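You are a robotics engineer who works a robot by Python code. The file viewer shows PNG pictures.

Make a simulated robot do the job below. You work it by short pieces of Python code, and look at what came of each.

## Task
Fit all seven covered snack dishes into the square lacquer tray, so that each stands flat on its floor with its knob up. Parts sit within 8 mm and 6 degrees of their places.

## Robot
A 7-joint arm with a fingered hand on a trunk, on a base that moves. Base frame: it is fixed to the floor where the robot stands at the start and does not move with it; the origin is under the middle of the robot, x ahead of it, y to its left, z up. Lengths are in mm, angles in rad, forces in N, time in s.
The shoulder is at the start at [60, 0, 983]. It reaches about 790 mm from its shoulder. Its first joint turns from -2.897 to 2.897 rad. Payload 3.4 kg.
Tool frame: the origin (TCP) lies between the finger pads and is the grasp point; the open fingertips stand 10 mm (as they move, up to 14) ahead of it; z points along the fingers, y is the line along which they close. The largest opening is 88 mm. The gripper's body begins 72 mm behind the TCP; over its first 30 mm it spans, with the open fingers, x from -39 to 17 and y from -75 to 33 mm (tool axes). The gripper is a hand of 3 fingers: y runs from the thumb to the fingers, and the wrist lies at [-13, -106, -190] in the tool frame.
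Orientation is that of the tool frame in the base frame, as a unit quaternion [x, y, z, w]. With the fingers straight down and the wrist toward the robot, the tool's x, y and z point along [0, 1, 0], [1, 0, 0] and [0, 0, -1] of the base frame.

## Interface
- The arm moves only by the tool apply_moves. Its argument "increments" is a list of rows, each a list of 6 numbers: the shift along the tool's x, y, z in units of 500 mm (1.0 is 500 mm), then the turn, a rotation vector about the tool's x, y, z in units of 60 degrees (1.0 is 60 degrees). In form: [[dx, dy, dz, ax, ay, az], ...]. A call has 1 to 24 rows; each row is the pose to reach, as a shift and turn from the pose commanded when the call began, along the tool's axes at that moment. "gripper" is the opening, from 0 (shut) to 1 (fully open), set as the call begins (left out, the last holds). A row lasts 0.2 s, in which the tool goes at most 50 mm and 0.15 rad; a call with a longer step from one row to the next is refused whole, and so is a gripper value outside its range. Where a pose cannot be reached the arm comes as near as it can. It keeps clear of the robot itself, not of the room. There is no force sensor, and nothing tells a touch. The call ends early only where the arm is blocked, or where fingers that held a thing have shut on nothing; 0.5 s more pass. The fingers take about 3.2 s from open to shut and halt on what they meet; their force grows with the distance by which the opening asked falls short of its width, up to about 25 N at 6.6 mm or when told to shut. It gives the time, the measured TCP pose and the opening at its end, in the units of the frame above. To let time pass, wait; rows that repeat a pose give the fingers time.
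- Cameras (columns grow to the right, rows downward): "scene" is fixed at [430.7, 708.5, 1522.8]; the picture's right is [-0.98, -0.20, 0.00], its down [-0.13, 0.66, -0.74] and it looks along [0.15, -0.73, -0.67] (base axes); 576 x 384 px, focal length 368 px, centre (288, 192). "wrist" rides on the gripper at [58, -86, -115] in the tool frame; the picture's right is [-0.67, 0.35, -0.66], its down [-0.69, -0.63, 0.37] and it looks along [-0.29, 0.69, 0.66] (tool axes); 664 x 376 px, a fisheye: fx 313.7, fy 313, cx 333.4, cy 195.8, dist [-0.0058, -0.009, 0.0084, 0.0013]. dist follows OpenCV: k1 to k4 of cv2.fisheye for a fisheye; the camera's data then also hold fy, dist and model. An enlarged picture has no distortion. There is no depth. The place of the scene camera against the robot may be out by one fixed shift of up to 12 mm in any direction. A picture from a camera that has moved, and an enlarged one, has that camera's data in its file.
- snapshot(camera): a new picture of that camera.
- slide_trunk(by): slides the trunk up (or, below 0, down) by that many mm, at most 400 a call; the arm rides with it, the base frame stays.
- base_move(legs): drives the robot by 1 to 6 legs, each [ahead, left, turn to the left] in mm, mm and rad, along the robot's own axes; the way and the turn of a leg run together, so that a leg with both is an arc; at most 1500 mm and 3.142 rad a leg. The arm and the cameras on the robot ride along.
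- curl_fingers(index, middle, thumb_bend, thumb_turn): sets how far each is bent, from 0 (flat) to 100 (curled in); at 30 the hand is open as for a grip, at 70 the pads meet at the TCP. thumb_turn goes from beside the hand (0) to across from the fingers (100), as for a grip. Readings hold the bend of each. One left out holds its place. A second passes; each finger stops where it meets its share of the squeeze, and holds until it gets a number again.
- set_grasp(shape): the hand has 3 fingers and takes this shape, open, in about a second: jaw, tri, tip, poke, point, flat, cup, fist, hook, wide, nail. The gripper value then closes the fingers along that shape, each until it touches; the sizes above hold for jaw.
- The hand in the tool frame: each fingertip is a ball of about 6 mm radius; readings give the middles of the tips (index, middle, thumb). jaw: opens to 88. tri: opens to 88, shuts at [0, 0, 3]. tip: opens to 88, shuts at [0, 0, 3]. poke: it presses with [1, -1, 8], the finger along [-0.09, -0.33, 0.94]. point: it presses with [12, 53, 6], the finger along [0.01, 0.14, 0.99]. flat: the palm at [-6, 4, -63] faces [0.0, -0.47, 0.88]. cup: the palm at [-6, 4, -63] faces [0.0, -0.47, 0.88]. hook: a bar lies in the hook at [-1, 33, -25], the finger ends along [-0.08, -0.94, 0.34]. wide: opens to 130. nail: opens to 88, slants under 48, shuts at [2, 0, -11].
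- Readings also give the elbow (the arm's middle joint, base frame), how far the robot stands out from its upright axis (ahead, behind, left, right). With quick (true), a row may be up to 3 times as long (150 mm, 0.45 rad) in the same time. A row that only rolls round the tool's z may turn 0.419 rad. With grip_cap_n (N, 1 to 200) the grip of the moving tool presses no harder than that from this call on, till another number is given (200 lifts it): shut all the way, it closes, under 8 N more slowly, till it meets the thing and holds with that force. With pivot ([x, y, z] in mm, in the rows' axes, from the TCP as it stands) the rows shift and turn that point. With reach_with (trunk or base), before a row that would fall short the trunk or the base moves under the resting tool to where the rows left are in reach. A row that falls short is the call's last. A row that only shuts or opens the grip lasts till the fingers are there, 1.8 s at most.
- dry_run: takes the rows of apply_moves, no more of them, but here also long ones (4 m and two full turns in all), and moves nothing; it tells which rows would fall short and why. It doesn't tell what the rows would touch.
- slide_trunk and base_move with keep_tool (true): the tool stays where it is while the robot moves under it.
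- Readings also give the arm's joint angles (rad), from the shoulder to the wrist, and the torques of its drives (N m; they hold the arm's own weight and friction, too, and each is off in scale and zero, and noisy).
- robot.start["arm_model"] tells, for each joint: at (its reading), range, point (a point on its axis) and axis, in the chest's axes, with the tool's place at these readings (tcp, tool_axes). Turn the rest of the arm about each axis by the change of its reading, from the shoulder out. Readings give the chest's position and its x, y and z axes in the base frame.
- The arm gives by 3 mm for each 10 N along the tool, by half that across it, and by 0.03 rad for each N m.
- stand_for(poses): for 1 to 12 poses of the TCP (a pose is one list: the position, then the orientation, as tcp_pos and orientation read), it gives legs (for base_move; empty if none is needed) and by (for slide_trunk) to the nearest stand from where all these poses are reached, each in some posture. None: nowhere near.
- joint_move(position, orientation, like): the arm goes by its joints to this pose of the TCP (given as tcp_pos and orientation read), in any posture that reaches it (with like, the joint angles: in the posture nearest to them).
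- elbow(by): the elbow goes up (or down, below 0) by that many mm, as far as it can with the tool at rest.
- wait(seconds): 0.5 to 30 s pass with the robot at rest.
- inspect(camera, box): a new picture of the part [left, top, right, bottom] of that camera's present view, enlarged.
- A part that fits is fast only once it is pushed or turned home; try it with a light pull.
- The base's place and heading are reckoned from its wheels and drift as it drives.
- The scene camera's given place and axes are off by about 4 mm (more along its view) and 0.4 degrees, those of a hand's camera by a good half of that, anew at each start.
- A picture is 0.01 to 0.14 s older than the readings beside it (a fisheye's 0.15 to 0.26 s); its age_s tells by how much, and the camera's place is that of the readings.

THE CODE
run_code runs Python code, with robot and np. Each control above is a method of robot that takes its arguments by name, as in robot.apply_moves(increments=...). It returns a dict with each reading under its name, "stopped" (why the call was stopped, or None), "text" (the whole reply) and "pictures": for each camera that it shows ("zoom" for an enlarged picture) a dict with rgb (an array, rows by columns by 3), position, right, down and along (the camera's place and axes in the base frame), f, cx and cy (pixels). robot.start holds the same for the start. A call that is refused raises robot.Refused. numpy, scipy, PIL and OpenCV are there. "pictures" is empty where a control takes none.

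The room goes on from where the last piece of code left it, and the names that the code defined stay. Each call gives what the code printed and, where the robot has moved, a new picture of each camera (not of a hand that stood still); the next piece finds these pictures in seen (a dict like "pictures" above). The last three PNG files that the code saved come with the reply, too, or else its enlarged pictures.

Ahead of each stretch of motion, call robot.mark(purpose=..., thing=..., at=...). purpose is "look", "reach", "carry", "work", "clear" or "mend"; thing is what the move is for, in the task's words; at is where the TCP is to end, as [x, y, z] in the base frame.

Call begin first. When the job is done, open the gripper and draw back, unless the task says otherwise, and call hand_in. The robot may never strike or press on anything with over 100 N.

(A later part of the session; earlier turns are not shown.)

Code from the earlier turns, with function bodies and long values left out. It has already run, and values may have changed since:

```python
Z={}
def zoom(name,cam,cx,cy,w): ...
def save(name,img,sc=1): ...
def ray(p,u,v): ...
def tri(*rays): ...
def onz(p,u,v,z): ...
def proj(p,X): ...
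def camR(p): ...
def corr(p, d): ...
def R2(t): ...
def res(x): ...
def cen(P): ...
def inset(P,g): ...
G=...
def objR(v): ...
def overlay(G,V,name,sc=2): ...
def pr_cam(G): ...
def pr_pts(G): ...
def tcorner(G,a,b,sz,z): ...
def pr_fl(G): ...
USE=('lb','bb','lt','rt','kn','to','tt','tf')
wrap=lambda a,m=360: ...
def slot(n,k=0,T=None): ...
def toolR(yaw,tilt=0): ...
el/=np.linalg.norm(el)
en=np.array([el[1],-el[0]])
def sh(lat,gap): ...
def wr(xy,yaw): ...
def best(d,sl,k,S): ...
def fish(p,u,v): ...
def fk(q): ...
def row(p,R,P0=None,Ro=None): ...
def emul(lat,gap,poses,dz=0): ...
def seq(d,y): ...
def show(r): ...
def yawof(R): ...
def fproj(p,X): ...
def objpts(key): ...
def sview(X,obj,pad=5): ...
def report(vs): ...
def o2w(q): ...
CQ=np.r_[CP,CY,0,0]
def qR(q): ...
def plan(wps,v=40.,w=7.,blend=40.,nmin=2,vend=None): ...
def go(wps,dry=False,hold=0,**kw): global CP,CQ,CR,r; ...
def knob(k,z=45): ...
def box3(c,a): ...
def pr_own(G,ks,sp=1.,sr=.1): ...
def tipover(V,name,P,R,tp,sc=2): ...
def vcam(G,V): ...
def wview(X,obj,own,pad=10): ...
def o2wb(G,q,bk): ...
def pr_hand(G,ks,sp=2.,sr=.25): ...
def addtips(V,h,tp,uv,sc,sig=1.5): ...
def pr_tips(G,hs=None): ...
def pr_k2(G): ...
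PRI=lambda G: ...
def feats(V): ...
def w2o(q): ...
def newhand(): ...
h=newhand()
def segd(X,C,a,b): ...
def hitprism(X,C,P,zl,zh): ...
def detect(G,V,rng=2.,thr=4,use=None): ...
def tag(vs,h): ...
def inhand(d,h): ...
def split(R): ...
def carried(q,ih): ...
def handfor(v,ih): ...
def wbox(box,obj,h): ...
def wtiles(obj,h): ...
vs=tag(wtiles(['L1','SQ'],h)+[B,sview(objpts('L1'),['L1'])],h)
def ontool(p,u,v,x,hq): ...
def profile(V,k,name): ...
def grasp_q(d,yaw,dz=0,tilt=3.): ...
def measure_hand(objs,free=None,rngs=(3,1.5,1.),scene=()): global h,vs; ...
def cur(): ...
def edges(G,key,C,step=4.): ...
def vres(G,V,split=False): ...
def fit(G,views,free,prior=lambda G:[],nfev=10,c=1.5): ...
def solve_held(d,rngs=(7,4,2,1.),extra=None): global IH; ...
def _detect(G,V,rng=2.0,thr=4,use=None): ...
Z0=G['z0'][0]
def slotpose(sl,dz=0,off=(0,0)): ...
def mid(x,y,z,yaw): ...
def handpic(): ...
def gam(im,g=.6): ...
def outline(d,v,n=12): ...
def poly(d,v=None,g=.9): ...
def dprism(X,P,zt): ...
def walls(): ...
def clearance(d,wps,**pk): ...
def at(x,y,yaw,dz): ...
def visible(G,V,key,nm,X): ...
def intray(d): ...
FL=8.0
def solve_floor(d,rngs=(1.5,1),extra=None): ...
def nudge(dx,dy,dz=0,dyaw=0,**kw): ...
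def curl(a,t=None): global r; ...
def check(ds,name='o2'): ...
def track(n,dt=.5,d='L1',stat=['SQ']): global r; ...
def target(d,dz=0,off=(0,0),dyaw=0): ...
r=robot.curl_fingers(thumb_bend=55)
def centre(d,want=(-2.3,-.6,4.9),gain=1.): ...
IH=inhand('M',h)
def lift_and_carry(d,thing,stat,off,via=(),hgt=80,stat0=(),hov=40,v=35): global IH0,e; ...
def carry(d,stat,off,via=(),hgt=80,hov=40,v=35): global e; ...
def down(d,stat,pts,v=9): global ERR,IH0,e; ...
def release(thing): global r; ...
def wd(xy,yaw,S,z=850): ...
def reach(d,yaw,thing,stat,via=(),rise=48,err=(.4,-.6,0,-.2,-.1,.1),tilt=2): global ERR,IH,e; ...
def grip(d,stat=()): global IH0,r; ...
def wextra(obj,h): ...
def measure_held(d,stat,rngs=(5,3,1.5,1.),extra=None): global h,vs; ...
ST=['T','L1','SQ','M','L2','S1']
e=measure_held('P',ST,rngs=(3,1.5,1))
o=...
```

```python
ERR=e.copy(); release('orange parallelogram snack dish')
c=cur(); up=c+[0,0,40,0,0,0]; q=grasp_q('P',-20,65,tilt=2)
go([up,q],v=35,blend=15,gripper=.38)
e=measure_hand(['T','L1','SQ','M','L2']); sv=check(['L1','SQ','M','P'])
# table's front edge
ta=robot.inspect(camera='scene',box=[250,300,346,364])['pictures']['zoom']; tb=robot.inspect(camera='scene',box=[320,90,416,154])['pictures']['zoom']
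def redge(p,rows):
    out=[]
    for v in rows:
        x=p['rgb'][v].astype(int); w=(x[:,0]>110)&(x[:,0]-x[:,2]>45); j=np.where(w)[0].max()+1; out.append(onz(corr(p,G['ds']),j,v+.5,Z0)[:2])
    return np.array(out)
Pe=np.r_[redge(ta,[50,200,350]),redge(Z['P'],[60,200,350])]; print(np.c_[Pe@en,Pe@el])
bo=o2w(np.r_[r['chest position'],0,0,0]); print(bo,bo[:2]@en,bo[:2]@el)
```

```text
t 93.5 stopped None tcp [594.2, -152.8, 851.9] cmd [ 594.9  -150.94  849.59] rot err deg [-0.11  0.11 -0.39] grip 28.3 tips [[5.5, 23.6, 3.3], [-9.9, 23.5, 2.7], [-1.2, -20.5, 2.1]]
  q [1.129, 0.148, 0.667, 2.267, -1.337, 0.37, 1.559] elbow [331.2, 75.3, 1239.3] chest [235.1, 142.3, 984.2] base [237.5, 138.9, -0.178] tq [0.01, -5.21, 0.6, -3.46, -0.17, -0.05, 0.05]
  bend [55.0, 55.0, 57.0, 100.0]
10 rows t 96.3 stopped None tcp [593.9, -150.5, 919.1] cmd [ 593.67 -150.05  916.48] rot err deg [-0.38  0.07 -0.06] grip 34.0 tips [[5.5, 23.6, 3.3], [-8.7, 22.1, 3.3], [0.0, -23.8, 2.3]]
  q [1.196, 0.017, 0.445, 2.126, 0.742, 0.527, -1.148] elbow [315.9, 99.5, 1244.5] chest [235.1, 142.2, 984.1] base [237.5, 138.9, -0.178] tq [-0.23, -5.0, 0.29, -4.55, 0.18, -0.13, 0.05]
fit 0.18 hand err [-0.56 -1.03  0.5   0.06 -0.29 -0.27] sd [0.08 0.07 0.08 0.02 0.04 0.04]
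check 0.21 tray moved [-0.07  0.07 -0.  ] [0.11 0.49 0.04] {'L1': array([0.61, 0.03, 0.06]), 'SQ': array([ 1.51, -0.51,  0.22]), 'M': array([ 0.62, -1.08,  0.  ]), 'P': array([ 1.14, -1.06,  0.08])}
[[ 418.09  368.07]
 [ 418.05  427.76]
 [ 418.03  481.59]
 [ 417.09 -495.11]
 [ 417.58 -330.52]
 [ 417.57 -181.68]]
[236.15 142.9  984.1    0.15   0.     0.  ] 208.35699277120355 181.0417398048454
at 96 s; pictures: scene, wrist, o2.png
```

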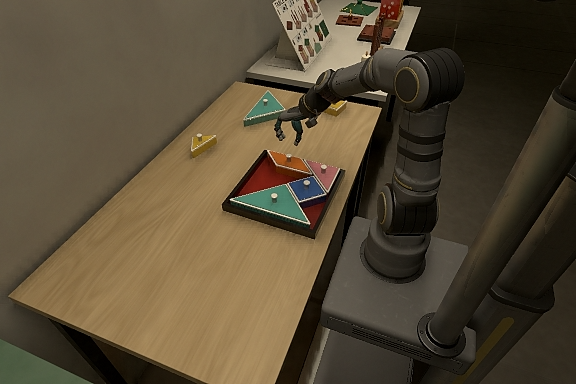

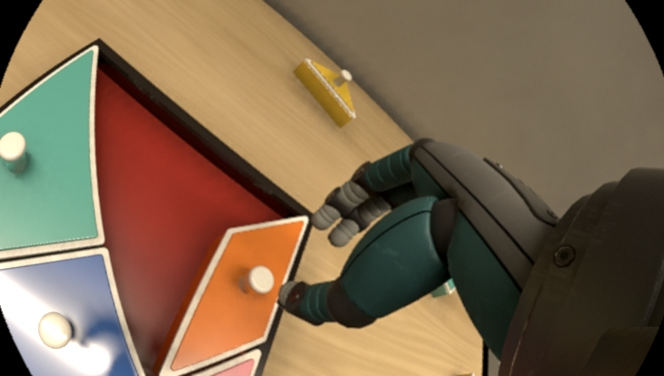

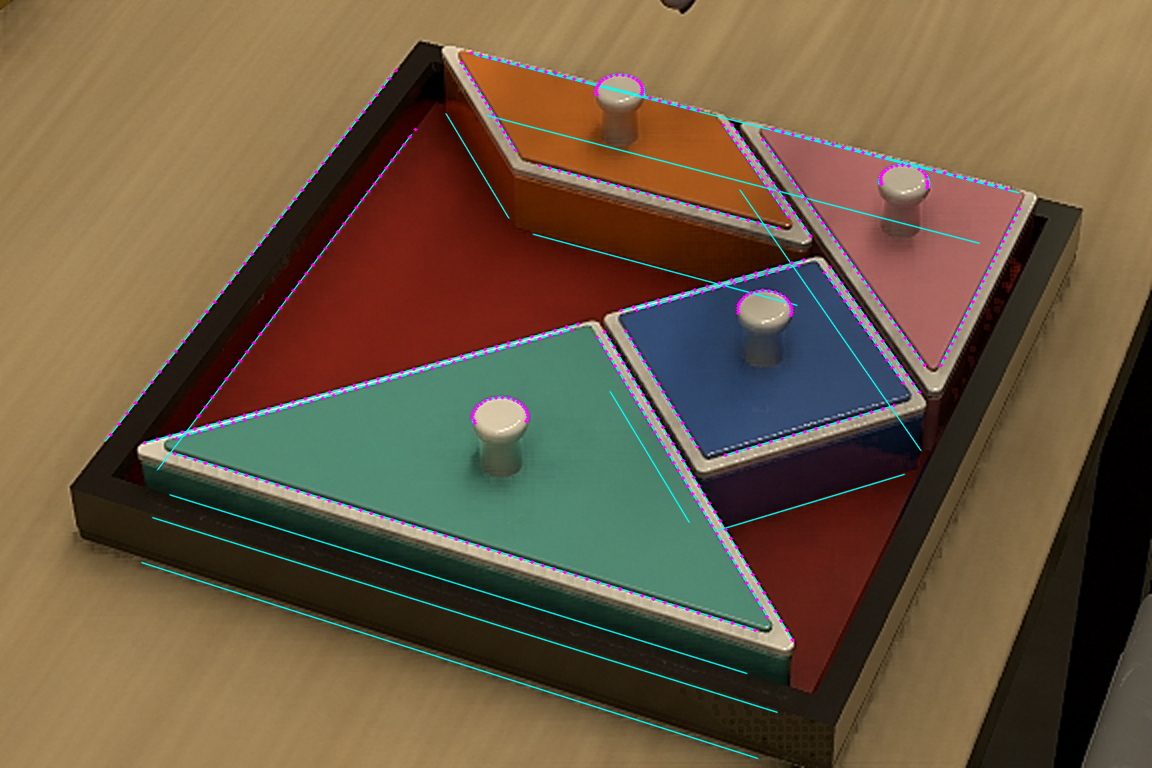

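```python
robot.mark(purpose='reach',thing='small yellow snack dish (near right)',at=[499,-527,846])
def chest(r): a=r['chest axes'][0]; return np.array(r['chest position'][:2]),np.arctan2(a[1],a[0])
c0,a0=chest(r)
r=robot.base_move(legs=[[2,-320,0]])
c1,a1=chest(r); Rd=R2(a1-a0)
CQ=np.r_[c1+Rd@(CQ[:2]-c0),CQ[2],CQ[3]+np.degrees(a1-a0),Rd@CQ[4:]]; CP=CQ[:3].copy(); CR=qR(CQ); show(r)
G['b2']=G['b1'].copy(); BASE='b2'; ERR=np.zeros(6); e_before=e.copy()
h=newhand(); ob=['T','L1','SQ','M','P','L2','S1','S2']
vs=tag([wview(objpts(k),ob,h) for k in('L2','S1','P','M','S2')]+wtiles(ob,h),h)
for rng,use in((10,('kn','to','tt')),(5,USE),(2,USE),(1,USE)):
    for V in vs: detect(G,V,rng,use=use)
    m,SD=fit(G,vs,{h:None},lambda G:list((G[h]-o2w(CQ)-e_before)/[6,6,1,.5,.15,.15]),c=1.5*rng); print(m,G[h]-o2w(CQ))
report(vs); overlay(G,vs[0],'o1',1.2); overlay(G,vs[2],'o2',1.2)
```

```text
t 98.6 stopped None tcp [547.0, -450.9, 918.8] cmd [ 546.32 -450.11  916.48] rot err deg [-0.42 -0.09 -0.05] grip 34.0 tips [[5.5, 23.6, 3.3], [-8.7, 22.1, 3.3], [0.0, -23.8, 2.3]]
  q [1.196, 0.017, 0.445, 2.126, 0.742, 0.527, -1.147] elbow [265.1, -202.8, 1242.8] chest [184.1, -162.4, 984.0] base [184.7, -161.1, -0.162] tq [0.44, -5.28, -0.11, -4.45, 0.28, -0.03, -0.03]
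0.7987469573009234 [ 1.1   0.08  1.74  0.04 -0.39 -0.07]
0.5859028456109302 [ 1.04 -0.08  1.67  0.05 -0.31 -0.04]
0.5404718303833094 [ 1.1  -0.09  1.64  0.06 -0.31 -0.05]
0.39986049496683995 [ 1.17 -0.11  1.6   0.07 -0.31 -0.06]
wrist L2.lb0:0.06(19) L2.bb0:-0.39(25) L2.lt1:0.08(48) L2.lb2:0.05(37) L2.bb2:-0.34(16) L2.kn:-0.11(22)
wrist T.tt2:0.19(8) T.to3:0.12(12) T.tf3:0.08(3) P.lb2:-0.17(8) P.lt3:0.01(6) L2.lb2:0.00(5) L2.bb2:0.63(16) S1.lt0:-0.45(10) S1.lb1:-0.03(25) S1.bb1:0.42(25) S1.lt2:-0.11(16) S1.rt2:0.05(16) S1.kn:-0.02(22)
wrist S2.lt1:-0.15(7) S2.rt1:0.06(6) S2.lb2:-0.40(12) S2.bb2:-0.02(13) S2.kn:0.00(20)
wrist L2.lb0:0.04(17) L2.bb0:-0.24(21) L2.lt1:0.07(27) L2.lb2:0.02(36) L2.bb2:-0.26(18) L2.kn:-0.11(22)
wrist S2.lt1:-0.16(7) S2.rt1:0.03(6) S2.lb2:0.01(12) S2.bb2:-0.16(7)
wrist S2.lt1:-0.15(7) S2.rt1:0.05(6) S2.lb2:-0.04(11) S2.kn:0.04(15)
wrist L2.lb0:0.89(27) L2.bb0:-0.24(21) L2.lt1:-0.02(30) L2.kn:-0.12(22)
wrist
at 99 s; pictures: scene, wrist, o1.png, o2.png
```

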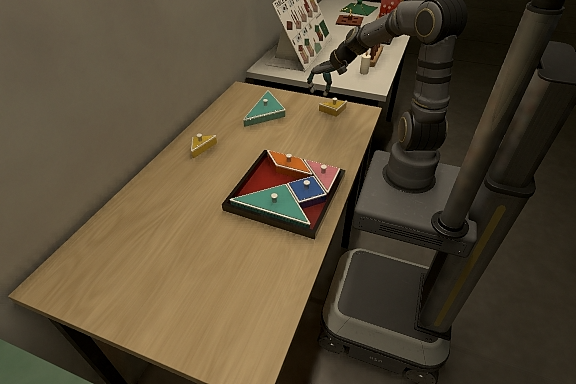

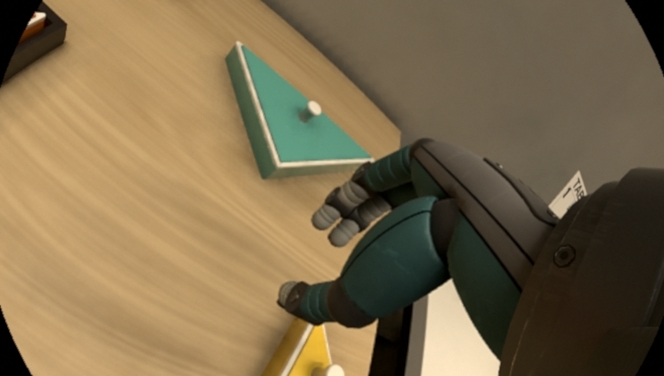

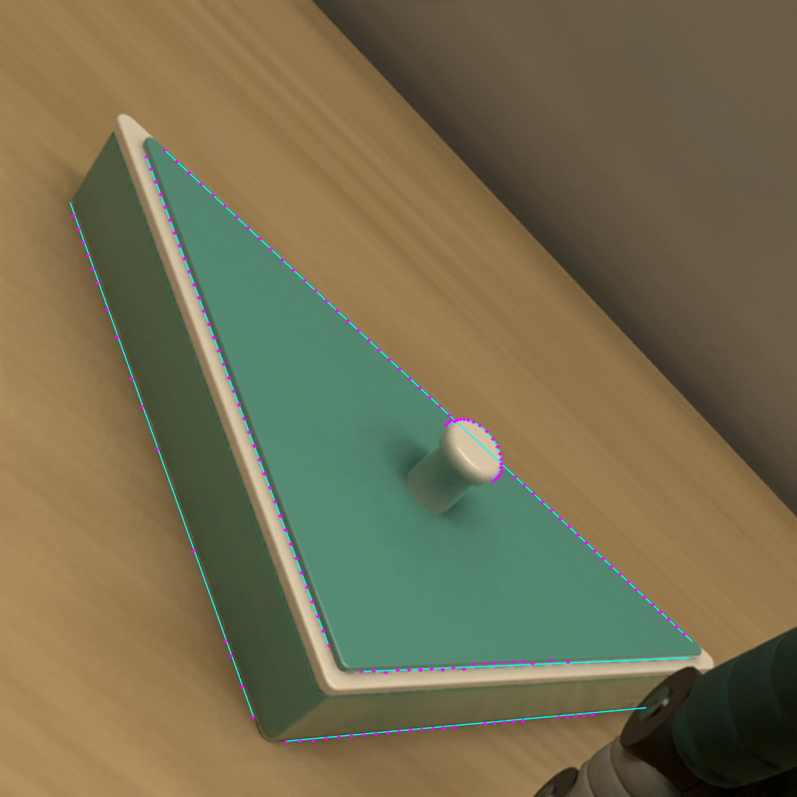

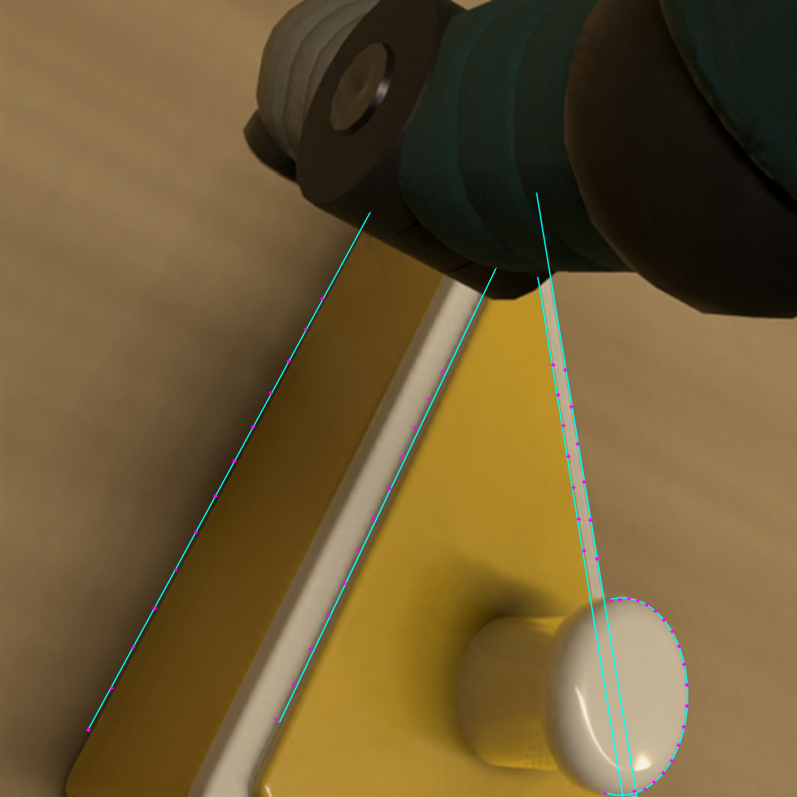

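```python
G['b2'][:2]+=[1.5,.7]
reach('S2',-19,'small yellow snack dish (near right)',['L2'],rise=0,err=(0,-1,2,0,-.2,0))
```

```text
7 rows t 100.7 stopped None tcp [495.4, -529.1, 858.1] cmd [ 495.66 -528.44  854.35] rot err deg [-0.38 -0.11 -0.07] grip 34.0 tips [[5.5, 23.6, 3.3], [-8.7, 22.1, 3.3], [0.0, -23.8, 2.3]]
  q [1.325, 0.3, 0.354, 2.016, 0.86, 0.52, -1.532] elbow [266.0, -276.2, 1223.7] chest [184.1, -162.3, 984.0] base [184.8, -160.9, -0.162] tq [0.07, -7.6, 0.82, -3.66, 0.25, 0.0, -0.02]
fit 0.51 hand err [-1.97 -1.53  2.64 -0.13 -0.2  -0.05] sd [0.11 0.14 0.2  0.05 0.08 0.04]
[-1.17  0.68 15.69]
5 rows t 102.2 stopped None tcp [497.4, -529.5, 846.0] cmd [ 497.63 -527.92  843.71] rot err deg [-0.38 -0.16 -0.2 ] grip 34.0 tips [[5.5, 23.6, 3.3], [-8.7, 22.1, 3.3], [0.0, -23.8, 2.3]]
  q [1.326, 0.333, 0.363, 2.016, 0.881, 0.49, -1.566] elbow [265.6, -286.1, 1217.7] chest [184.1, -162.4, 984.0] base [184.8, -160.9, -0.162] tq [-0.06, -7.5, 0.89, -4.03, 0.29, -0.02, -0.03]
fit 0.35 hand err [-1.61 -2.1   2.43 -0.2  -0.12 -0.1 ] sd [0.12 0.13 0.21 0.05 0.09 0.05]
inhand [-1.88 -1.13  4.76]
at 102 s; pictures: scene, wrist, o1.png
```

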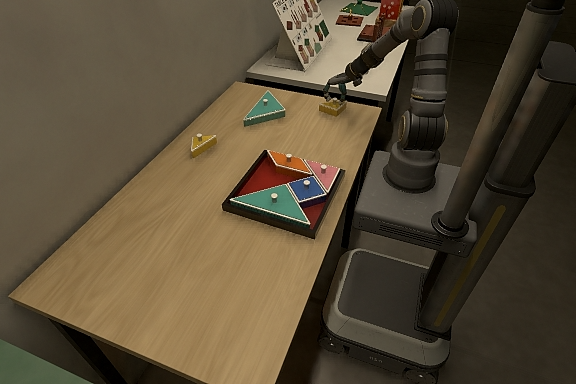

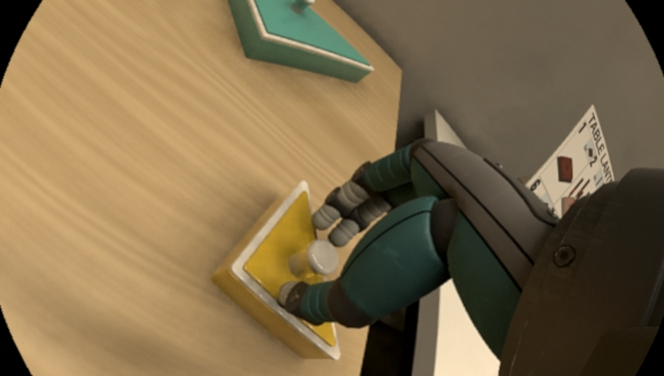

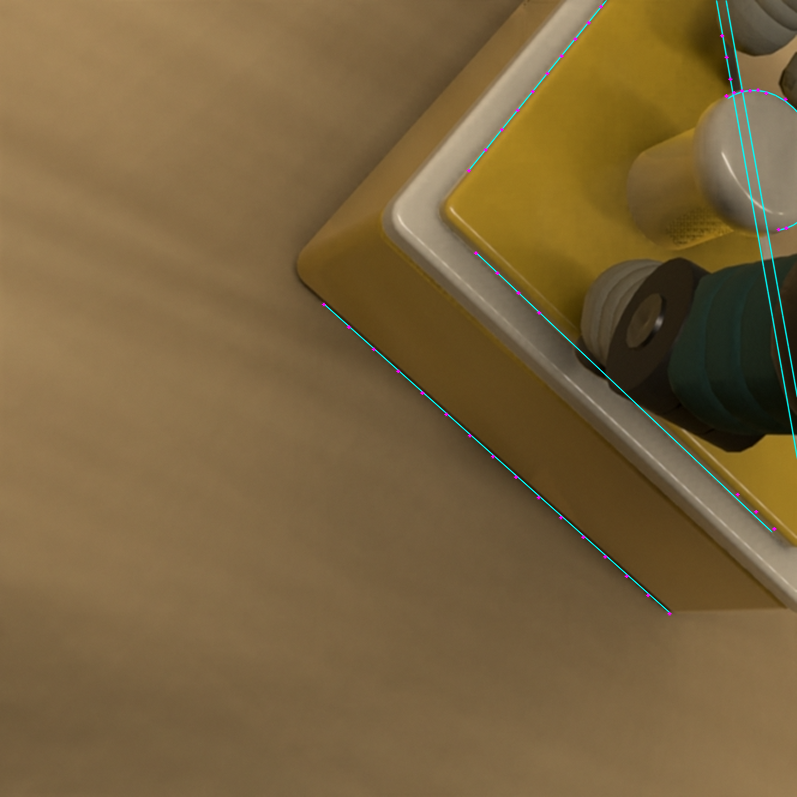

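```python
grip('S2',['L2'])
```

```text
t 103.6 stopped None tcp [497.3, -529.7, 845.7] cmd [ 497.63 -527.92  843.71] rot err deg [-0.38 -0.16 -0.2 ] grip 5.4 tips [[5.0, 7.9, 3.0], [-8.3, 7.8, 4.3], [0.6, -12.0, 3.1]]
  q [1.326, 0.333, 0.363, 2.016, 0.881, 0.49, -1.567] elbow [265.6, -286.1, 1217.7] chest [184.2, -162.4, 984.0] base [184.8, -160.9, -0.162] tq [0.23, -7.62, 1.02, -3.91, 0.34, 0.04, -0.02]
  bend [69.0, 68.0, 65.0, 100.0]
105.1 [70.0, 68.0, 65.0, 100.0] [[5.0, 7.9, 3.0], [-8.3, 7.8, 4.3], [0.0, -12.4, 2.7]] [ 499.53 -531.11  115.23   -0.26    0.91    0.4 ] [-2.55  0.19  4.22]
105.6 [70.0, 68.0, 65.0, 100.0] [[5.0, 7.9, 3.0], [-8.3, 7.8, 4.3], [0.0, -12.4, 2.7]] [ 499.56 -531.11  115.27   -0.3     0.99    0.37] [-2.57  0.18  4.21]
at 106 s; pictures: scene, wrist, o2.png, o1.png
```

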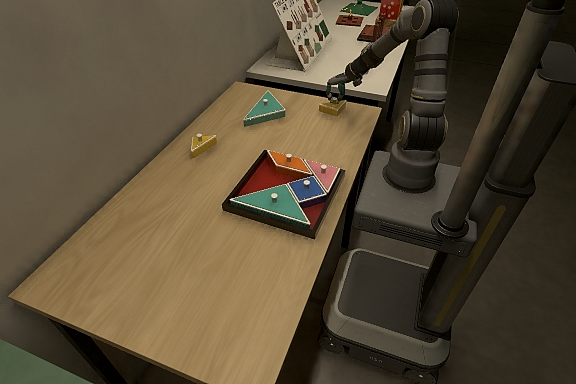

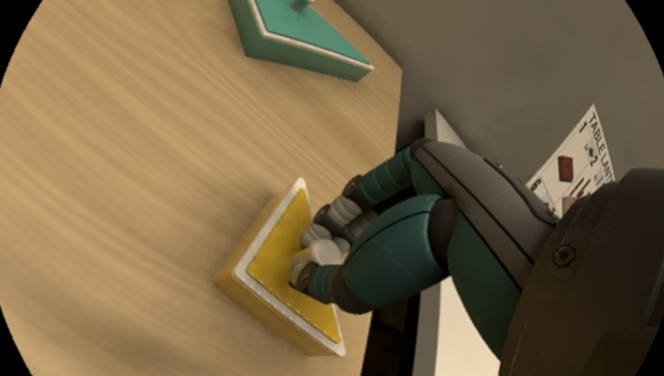

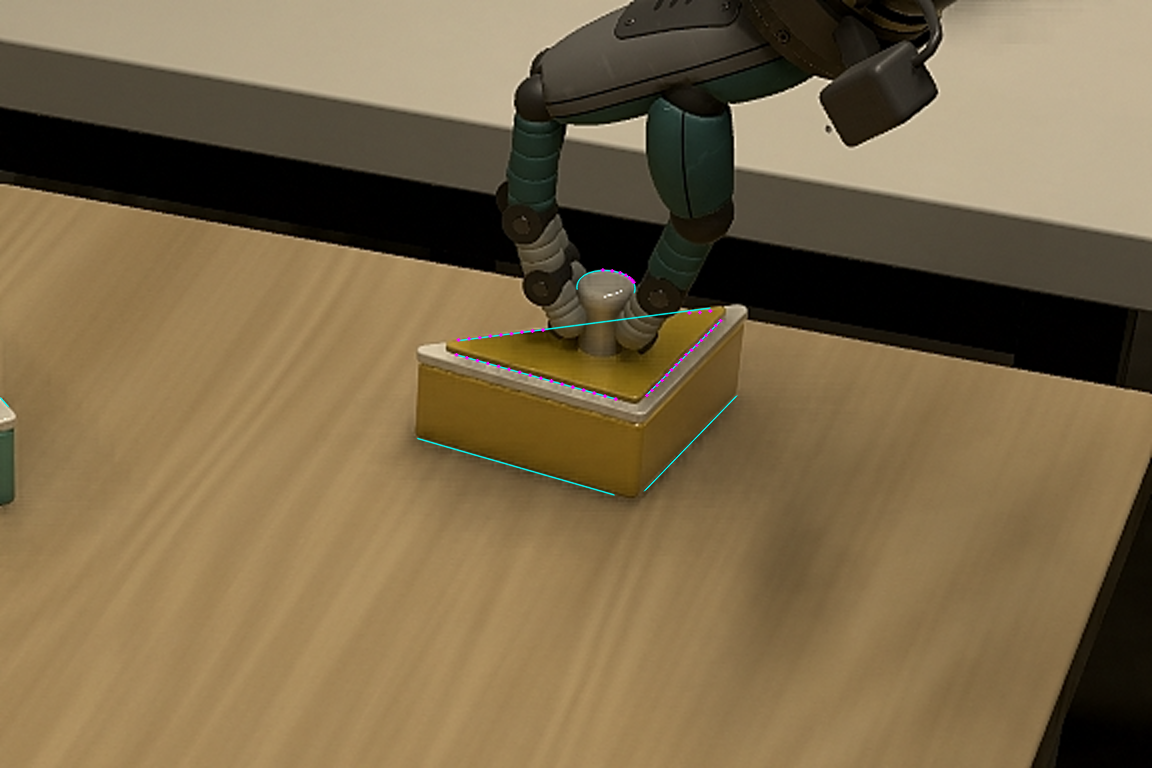

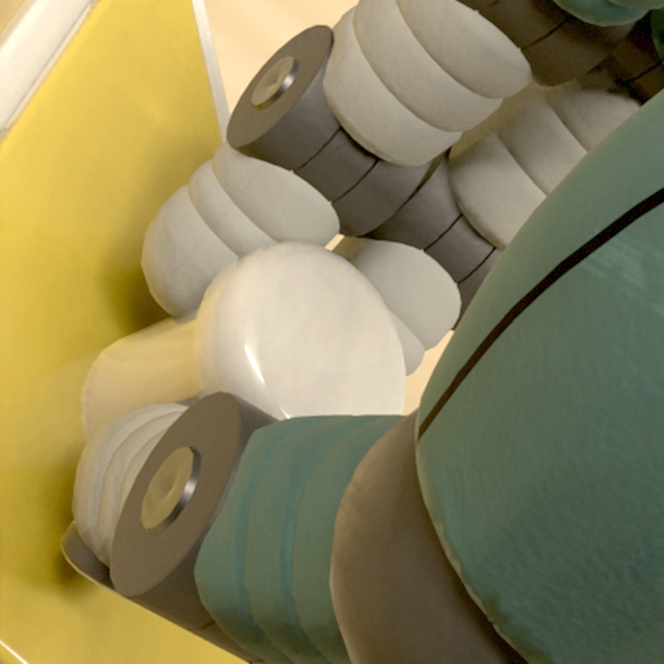

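```python
ERR=np.array([-.5,-.5,1.5,0,-.2,0]); ST=['T','L1','SQ','M','P','L2','S1']
lift_and_carry('S2','small yellow snack dish (near right)',ST,(7,2),via=[(600,-300,.6)],stat0=['L2'],hgt=80,v=40)
```

```text
4 rows t 107.0 stopped None tcp [496.9, -529.2, 855.0] cmd [ 497.63 -527.92  851.71] rot err deg [-0.38 -0.16 -0.2 ] grip 5.3 tips [[5.0, 7.0, 3.5], [-8.3, 7.8, 4.3], [-2.1, -12.0, 2.4]]
  q [1.318, 0.311, 0.354, 2.011, 0.862, 0.511, -1.534] elbow [263.5, -281.3, 1223.5] chest [184.2, -162.4, 984.0] base [184.8, -160.9, -0.162] tq [0.39, -8.41, 0.82, -3.88, 0.27, 0.13, 0.03]
[70.0, 68.0, 64.0, 100.0]
fit 0.41 S2 [ 499.69 -531.43  118.44    8.42    3.38    0.1 ] pred [ 500.95 -528.85  115.43    7.67    1.03    0.44] sd [0.12 0.35 0.2  0.22 0.25 0.22] 
 hand err [-1.64 -2.89  2.22 -0.02 -0.16  0.01] sd [0.17 0.29 0.23 0.07 0.06 0.04] inhand [-2.78  0.13  4.18] corner z [10.53  5.97  9.02]
[-0.22 -0.05 -0.03] [ 0.31  2.45 -2.93]
L2:120 L2:121 L2:121 L2:100 L2:74 L2:74 L2:87 L2:101 T:100 P:70 P:45 kP:18 kP:18 kP:18 kP:16 SQ:18 SQ:9
17 rows t 111.9 stopped None tcp [582.9, -95.4, 892.6] cmd [581.93 -95.25 891.84] rot err deg [-0.46 -0.09 -0.02] grip 5.0 tips [[5.0, 7.0, 3.5], [-8.3, 7.8, 4.3], [-2.1, -12.0, 2.4]]
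  q [1.115, -0.525, 1.665, 2.129, -0.225, 0.92, 1.555] elbow [239.9, -33.9, 1209.5] chest [184.7, -161.0, 983.6] base [184.8, -160.9, -0.162] tq [0.5, 3.14, -2.86, -3.34, -0.37, -0.04, 0.0]
[70.0, 67.0, 64.0, 100.0]
fit 0.41 S2 [580.78 -94.59  81.09  45.83   0.13  -0.73] pred [582.23 -95.28  78.44  48.     0.    -0.  ] sd [0.07 0.18 0.22 0.2  0.2  0.24] 
 hand err [-1.96  0.91  0.51  0.2  -0.44 -0.05] sd [0.03 0.02 0.03 0.01 0.01 0.01] inhand [-3.08  0.66  5.42] corner z [45.99 45.05 46.46]
[ 5.45  2.38  2.64 38.02  0.13 -0.73]
wrist S2.lt1:-0.14(5) S2.rt1:0.09(6) S2.lb2:0.14(8) T.to3:-0.04(22) T.tf3:-0.02(21) P.lt2:-0.05(11) P.lb3:0.22(7)
wrist S2.lb0:-0.05(11) S2.lb2:0.01(10) L1.lt0:-0.07(7) L1.rt0:-0.03(8) L1.lt2:-0.00(8) L1.rt2:-0.01(9) SQ.lt0:-0.08(16) SQ.rt0:-0.06(16) SQ.lb1:-0.10(10) SQ.lt3:0.05(3) SQ.rt3:0.08(3) SQ.kn:-0.21(3) M.lb1:-0.19(9)
wrist S2.lb0:0.03(9) S2.lt1:-0.33(4) S2.rt1:0.01(5) SQ.lt0:-0.15(3) SQ.rt0:-0.16(4) M.lt0:-0.26(11) M.lb1:-0.29(7) M.kn:0.01(12)
wrist S2.lt1:-0.17(5) S2.rt1:0.08(6) P.lt2:-0.09(11) P.lb3:0.24(7) L2.lt0:0.20(33) L2.lt1:0.14(40) L2.lb2:0.24(36) L2.bb2:0.20(35) L2.kn:-0.04(21)
wrist T.to3:0.04(12) T.tf3:0.05(26) L1.lt0:-0.04(26) L1.rt0:-0.00(26) L1.lt2:-0.01(5) L1.rt2:-0.03(5) L1.kn:-0.10(5) SQ.lb1:-0.25(3)
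scene S2.lb0:0.03(16) S2.lt1:0.42(8) S2.lb2:-0.26(12) T.to3:-0.03(20) T.tf3:-0.01(25) L1.lt0:-0.05(29) L1.rt0:-0.02(27) L1.lt2:0.02(15) L1.rt2:-0.04(14) L1.kn:-0.04(22) SQ.lt0:-0.01(16) SQ.rt0:-0.04(16) SQ.lb1:0.18(15) SQ.lb2:-0.01(11) SQ.lt3:0.09(16) SQ.rt3:0.02(16) SQ.kn:-0.07(22) M.lt0:-0.07(20) M.lb1:0.02(30) M.lb2:0.02(24) M.kn:0.23(22) P.lt1:-0.05(5) P.rt1:0.01(6)
wrist T.to1:0.09(15) T.tf1:0.07(15) L1.lt0:0.14(10) L1.rt0:-0.12(9) L1.lt1:-0.26(12) L1.rt1:-0.20(5) L1.lt2:0.07(31) L1.rt2:-0.04(29) L1.kn:0.12(17) SQ.lt0:0.12(13) SQ.rt0:-0.11(11) SQ.lb1:0.07(16) SQ.lt2:0.04(16) SQ.rt2:-0.05(16) SQ.lt3:0.21(10) SQ.rt3:0.00(9) SQ.kn:-0.16(21) M.lb1:-0.05(4) M.rt2:0.05(3)
wrist T.to3:-0.03(3) P.lb3:0.33(4) L2.lt0:0.16(33) L2.lt1:0.29(40) L2.lb2:0.24(36) L2.bb2:0.28(35) L2.kn:-0.13(20)
wrist T.to3:0.02(26) T.tf3:0.08(11) S1.lb1:-0.04(21) S1.bb1:-0.22(25) S1.lt2:-0.24(12) S1.kn:-0.01(8)
wrist T.to3:0.12(19) T.tf3:0.09(20) L1.lt0:0.02(15) L1.rt0:0.01(15)
at 112 s; pictures: scene, wrist, o2.png, o1.png
```

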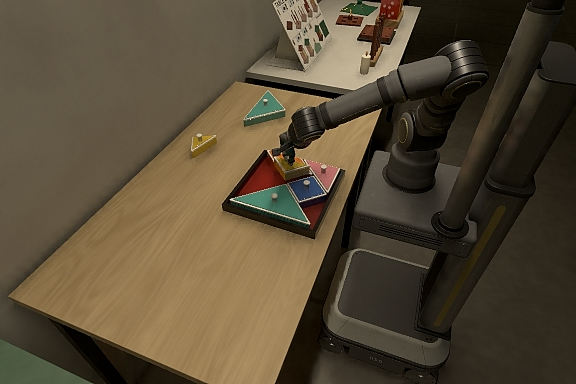

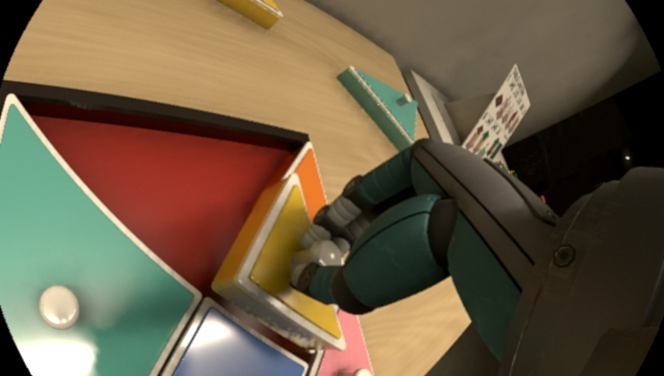

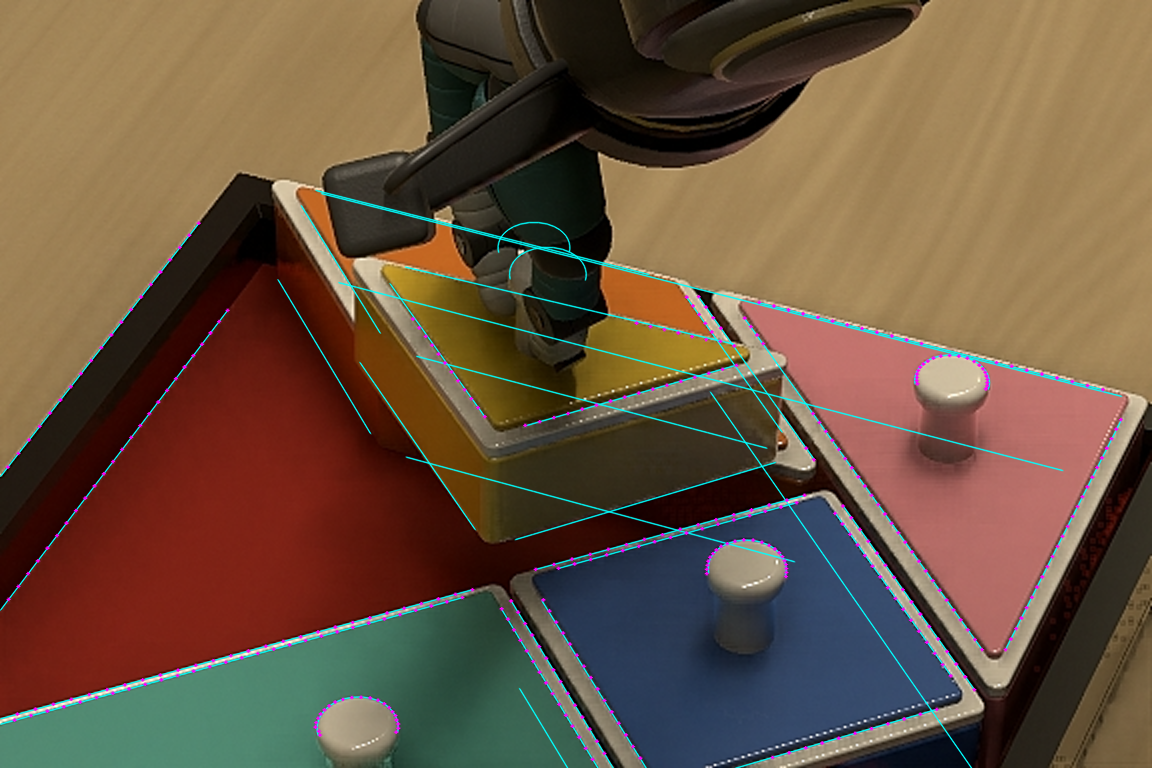

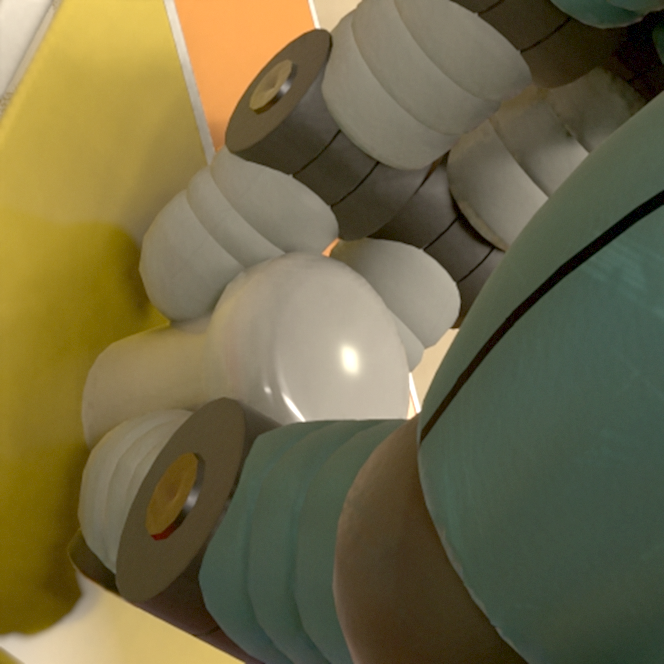

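```python
o=down('S2',ST,[(33,(7,2.3)),(18,(6,2)),(3,(2.5,0))])
overlay(G,vs[5],'o2')
```

```text
SQ:5 SQ:4 SQ:4 SQ:4 SQ:3 SQ:3 SQ:3
7 rows t 113.6 stopped None tcp [580.7, -96.5, 857.8] cmd [578.75 -97.09 856.97] rot err deg [-0.51 -0.01 -0.13] grip 5.0 tips [[5.0, 7.0, 3.5], [-8.3, 7.8, 4.3], [-2.1, -12.0, 2.4]]
  q [1.244, -0.607, 1.805, 2.138, -0.148, 0.871, 1.585] elbow [253.3, -11.2, 1190.6] chest [184.7, -161.0, 983.6] base [184.8, -160.9, -0.162] tq [-0.03, 4.23, -3.14, -2.89, -0.31, -0.03, 0.05]
fit 0.31 S2 [579.23 -95.99  78.69  11.04  -0.05  -0.45] pred [577.42 -96.34  78.44  11.    -0.     0.  ] sd [0.08 0.16 0.24 0.2  0.2  0.26] 
 hand err [ 0.2   1.57  0.93 -0.05 -0.54 -0.05] sd [0.03 0.02 0.03 0.01 0.01 0.01] inhand [-3.49  0.76  5.84] corner z [11.06 10.57 11.48]
offset [ 4.21  0.7   0.25  3.23 -0.05 -0.45]
at 114 s; pictures: scene, wrist, o2.png
```

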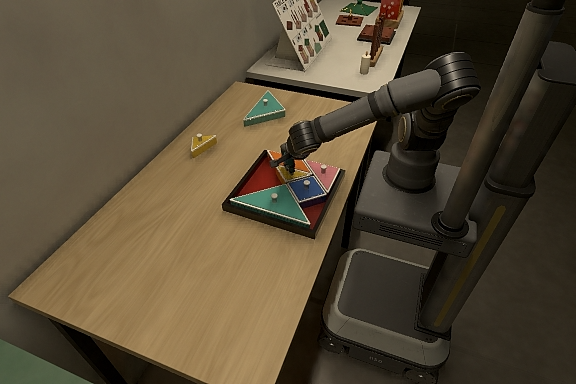

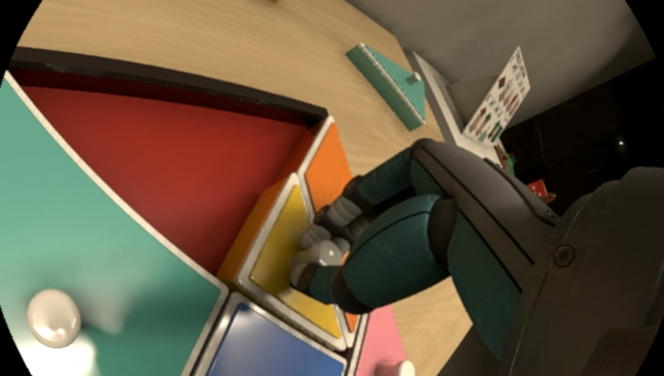

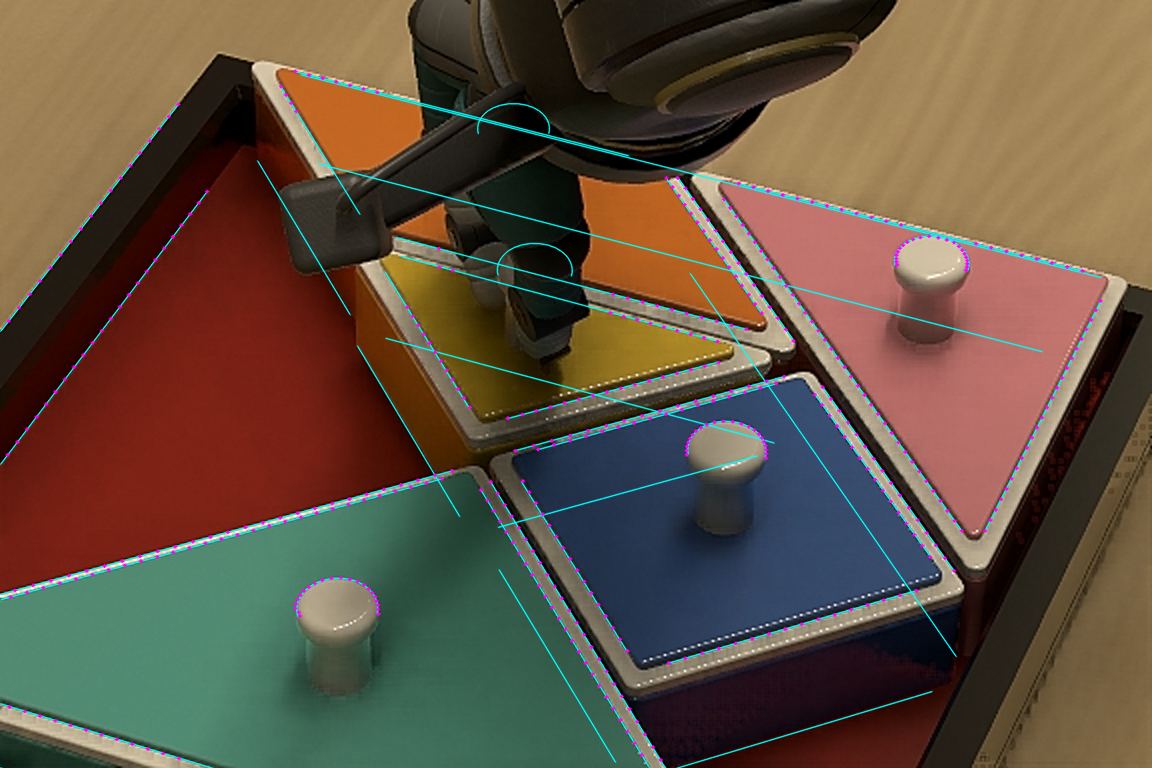

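```python
o=down('S2',ST,[(1.5,(.4,-1.2)),(0,(.2,-1.3))],v=3)
overlay(G,vs[5],'o2')
```

```text
SQ:4 SQ:3 SQ:2 SQ:2 SQ:2
5 rows t 115.0 stopped None tcp [575.4, -97.7, 854.1] cmd [574.48 -98.26 853.91] rot err deg [-0.31 -0.05  0.21] grip 5.0 tips [[5.0, 7.0, 3.5], [-8.3, 7.8, 4.3], [-2.1, -12.0, 2.4]]
  q [1.241, -0.606, 1.805, 2.155, -0.143, 0.862, 1.585] elbow [249.0, -13.6, 1192.0] chest [184.7, -161.0, 983.6] base [184.8, -160.9, -0.162] tq [-0.24, 4.34, -3.28, -2.8, -0.37, -0.01, 0.04]
fit 0.36 S2 [574.51 -97.41  77.82   7.12   0.26   0.14] pred [574.9  -97.15  78.44   8.    -0.     0.  ] sd [0.07 0.15 0.19 0.19 0.2  0.22] 
 hand err [-0.59  0.8  -0.82  0.17 -0.29  0.05] sd [0.03 0.02 0.03 0.01 0.01 0.02] inhand [-2.97  0.54  4.91] corner z [7.27 7.24 6.85]
offset [-0.13 -1.64 -0.63 -0.69  0.26  0.14]
at 115 s; pictures: scene, wrist, o2.png
```

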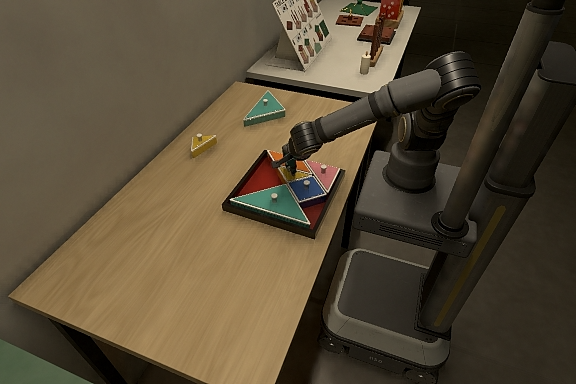

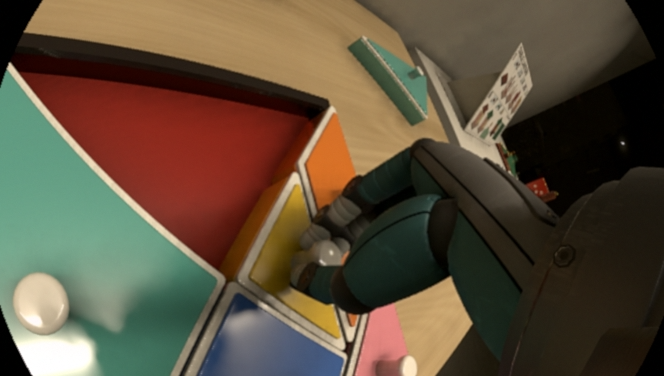

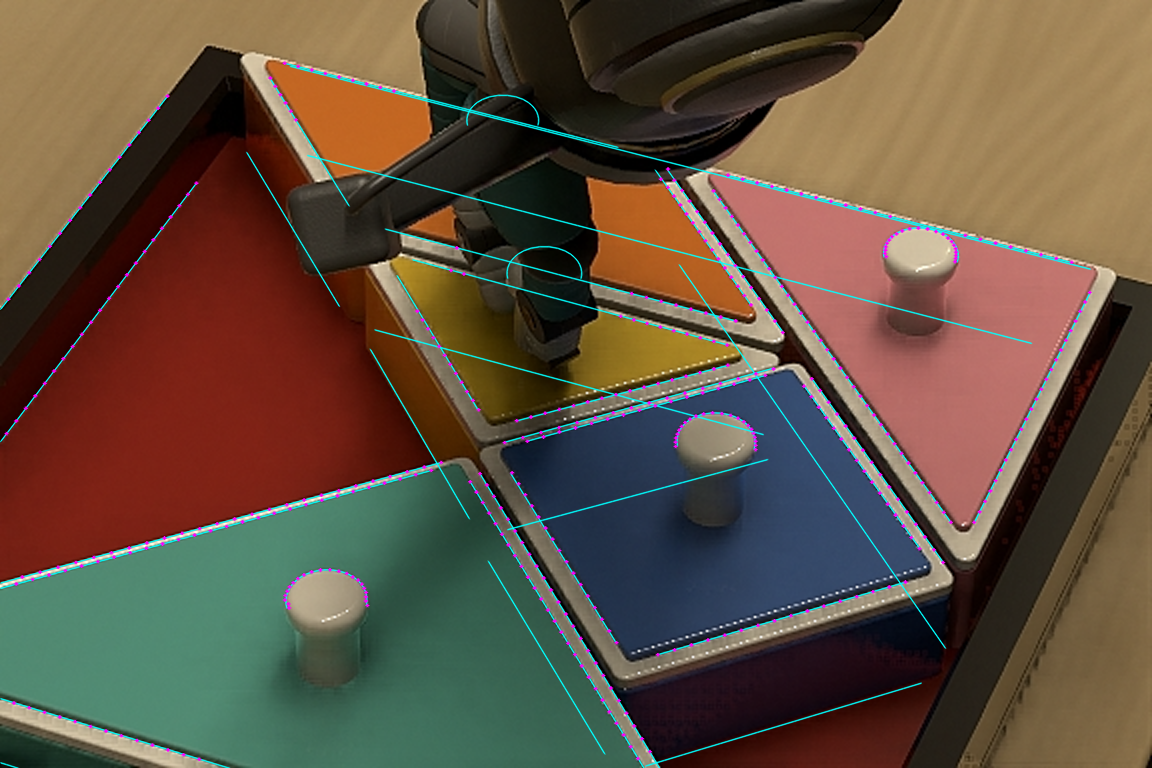

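```python
ERR=e.copy(); release('small yellow snack dish (near right)')
G['S2'][3:]=[FL,0,0]
t=target('S1'); rot=t[2]-G['S1'][2]; G['_t']=t
for y in(-30,-36):
    qs=[cur()+[0,0,50,0,0,0],grasp_q('S1',y,60,2),grasp_q('S1',y,0,2),grasp_q('S1',y,80,2),grasp_q('_t',y+rot,72,2),grasp_q('_t',y+rot,-2,4),grasp_q('_t',y+rot+5,-2,4)]
    print(y,robot.dry_run(increments=[row(w2o(q)[:3],qR(w2o(q))) for q in qs])['text'])
```

```text
t 116.2 stopped None tcp [575.4, -97.7, 854.3] cmd [574.48 -98.26 853.91] rot err deg [-0.42 -0.07  0.21] grip 31.4 tips [[4.7, 21.8, 2.8], [-9.2, 23.2, 3.6], [-2.4, -22.9, 2.1]]
  q [1.239, -0.606, 1.803, 2.155, -0.145, 0.86, 1.587] elbow [251.7, -14.0, 1194.4] chest [184.6, -161.0, 983.6] base [184.8, -160.9, -0.162] tq [0.1, 4.51, -3.2, -2.89, -0.3, 0.06, 0.0]
  bend [55.0, 55.0, 55.0, 100.0]
-30 every row is in reach
fingertips at the last pose, as now bent (base frame): [[519.0, 23.0, 851.0], [517.0, 9.0, 851.0], [473.0, 25.0, 849.0]]
-36 every row is in reach
fingertips at the last pose, as now bent (base frame): [[519.0, 20.0, 851.0], [516.0, 7.0, 851.0], [474.0, 27.0, 849.0]]
at 116 s; pictures: scene, wrist
```

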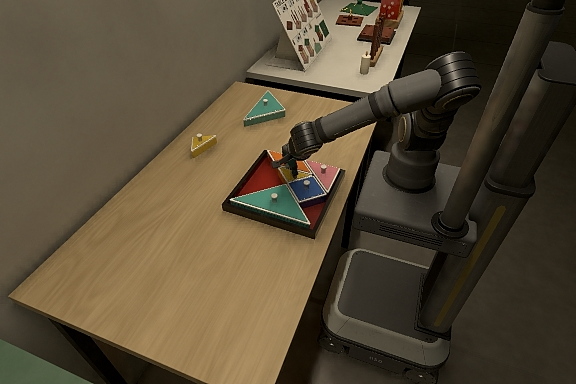

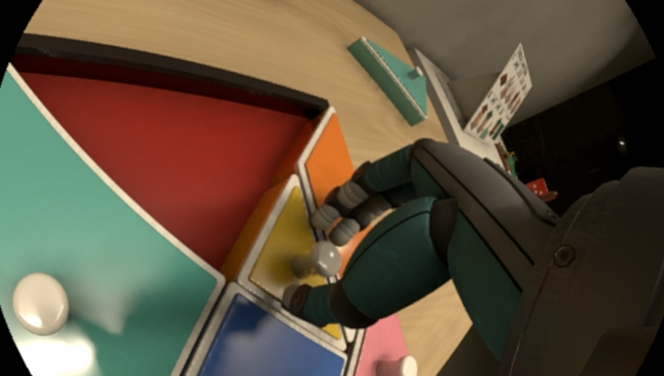

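```python
reach('S1',-29,'small yellow snack dish (far)',[],rise=55,err=(1,0,-1,0,-.2,0))
sv=check(['L1','SQ','M','P','S2'])
```

```text
14 rows t 119.6 stopped None tcp [897.9, -213.8, 859.5] cmd [ 897.3  -214.8   857.35] rot err deg [-0.44 -0.03 -0.18] grip 33.4 tips [[4.7, 21.8, 2.8], [-9.2, 23.2, 3.6], [-0.2, -22.9, 2.4]]
  q [2.618, -1.18, 2.203, 0.808, 0.639, 0.78, 0.337] elbow [487.2, -111.2, 1065.0] chest [186.2, -161.6, 983.0] base [184.8, -160.9, -0.162] tq [0.27, 12.65, -3.26, -3.12, 0.0, -0.49, 0.03]
fit 0.29 hand err [-0.03  2.25  1.92  0.04 -0.08  0.05] sd [0.13 0.18 0.25 0.09 0.16 0.14]
[-3.79  0.94 17.98]
5 rows t 121.0 stopped None tcp [900.5, -218.4, 844.7] cmd [ 898.32 -217.04  844.43] rot err deg [-0.23  0.08  0.02] grip 33.4 tips [[4.7, 21.8, 2.8], [-9.2, 23.2, 3.6], [-0.2, -22.9, 2.4]]
  q [2.63, -1.204, 2.211, 0.808, 0.649, 0.756, 0.332] elbow [490.3, -114.1, 1055.5] chest [186.2, -161.6, 983.0] base [184.8, -160.9, -0.162] tq [0.49, 12.77, -3.3, -3.3, 0.01, -0.4, -0.03]
fit 0.24 hand err [ 0.51  0.97 -0.07  0.04  0.05 -0.  ] sd [0.14 0.17 0.32 0.1  0.18 0.14]
inhand [-1.46 -1.65  2.96]
check 0.23 tray moved [-0.06  0.07 -0.  ] [0.11 0.49 0.04] {'L1': array([0.61, 0.03, 0.06]), 'SQ': array([ 1.46, -0.45,  0.21]), 'M': array([ 0.63, -1.1 ,  0.  ]), 'P': array([ 1.14, -1.07,  0.07]), 'S2': array([-1.25, -0.37,  0.22])}
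at 121 s; pictures: scene, wrist, o1.png, o2.png
```

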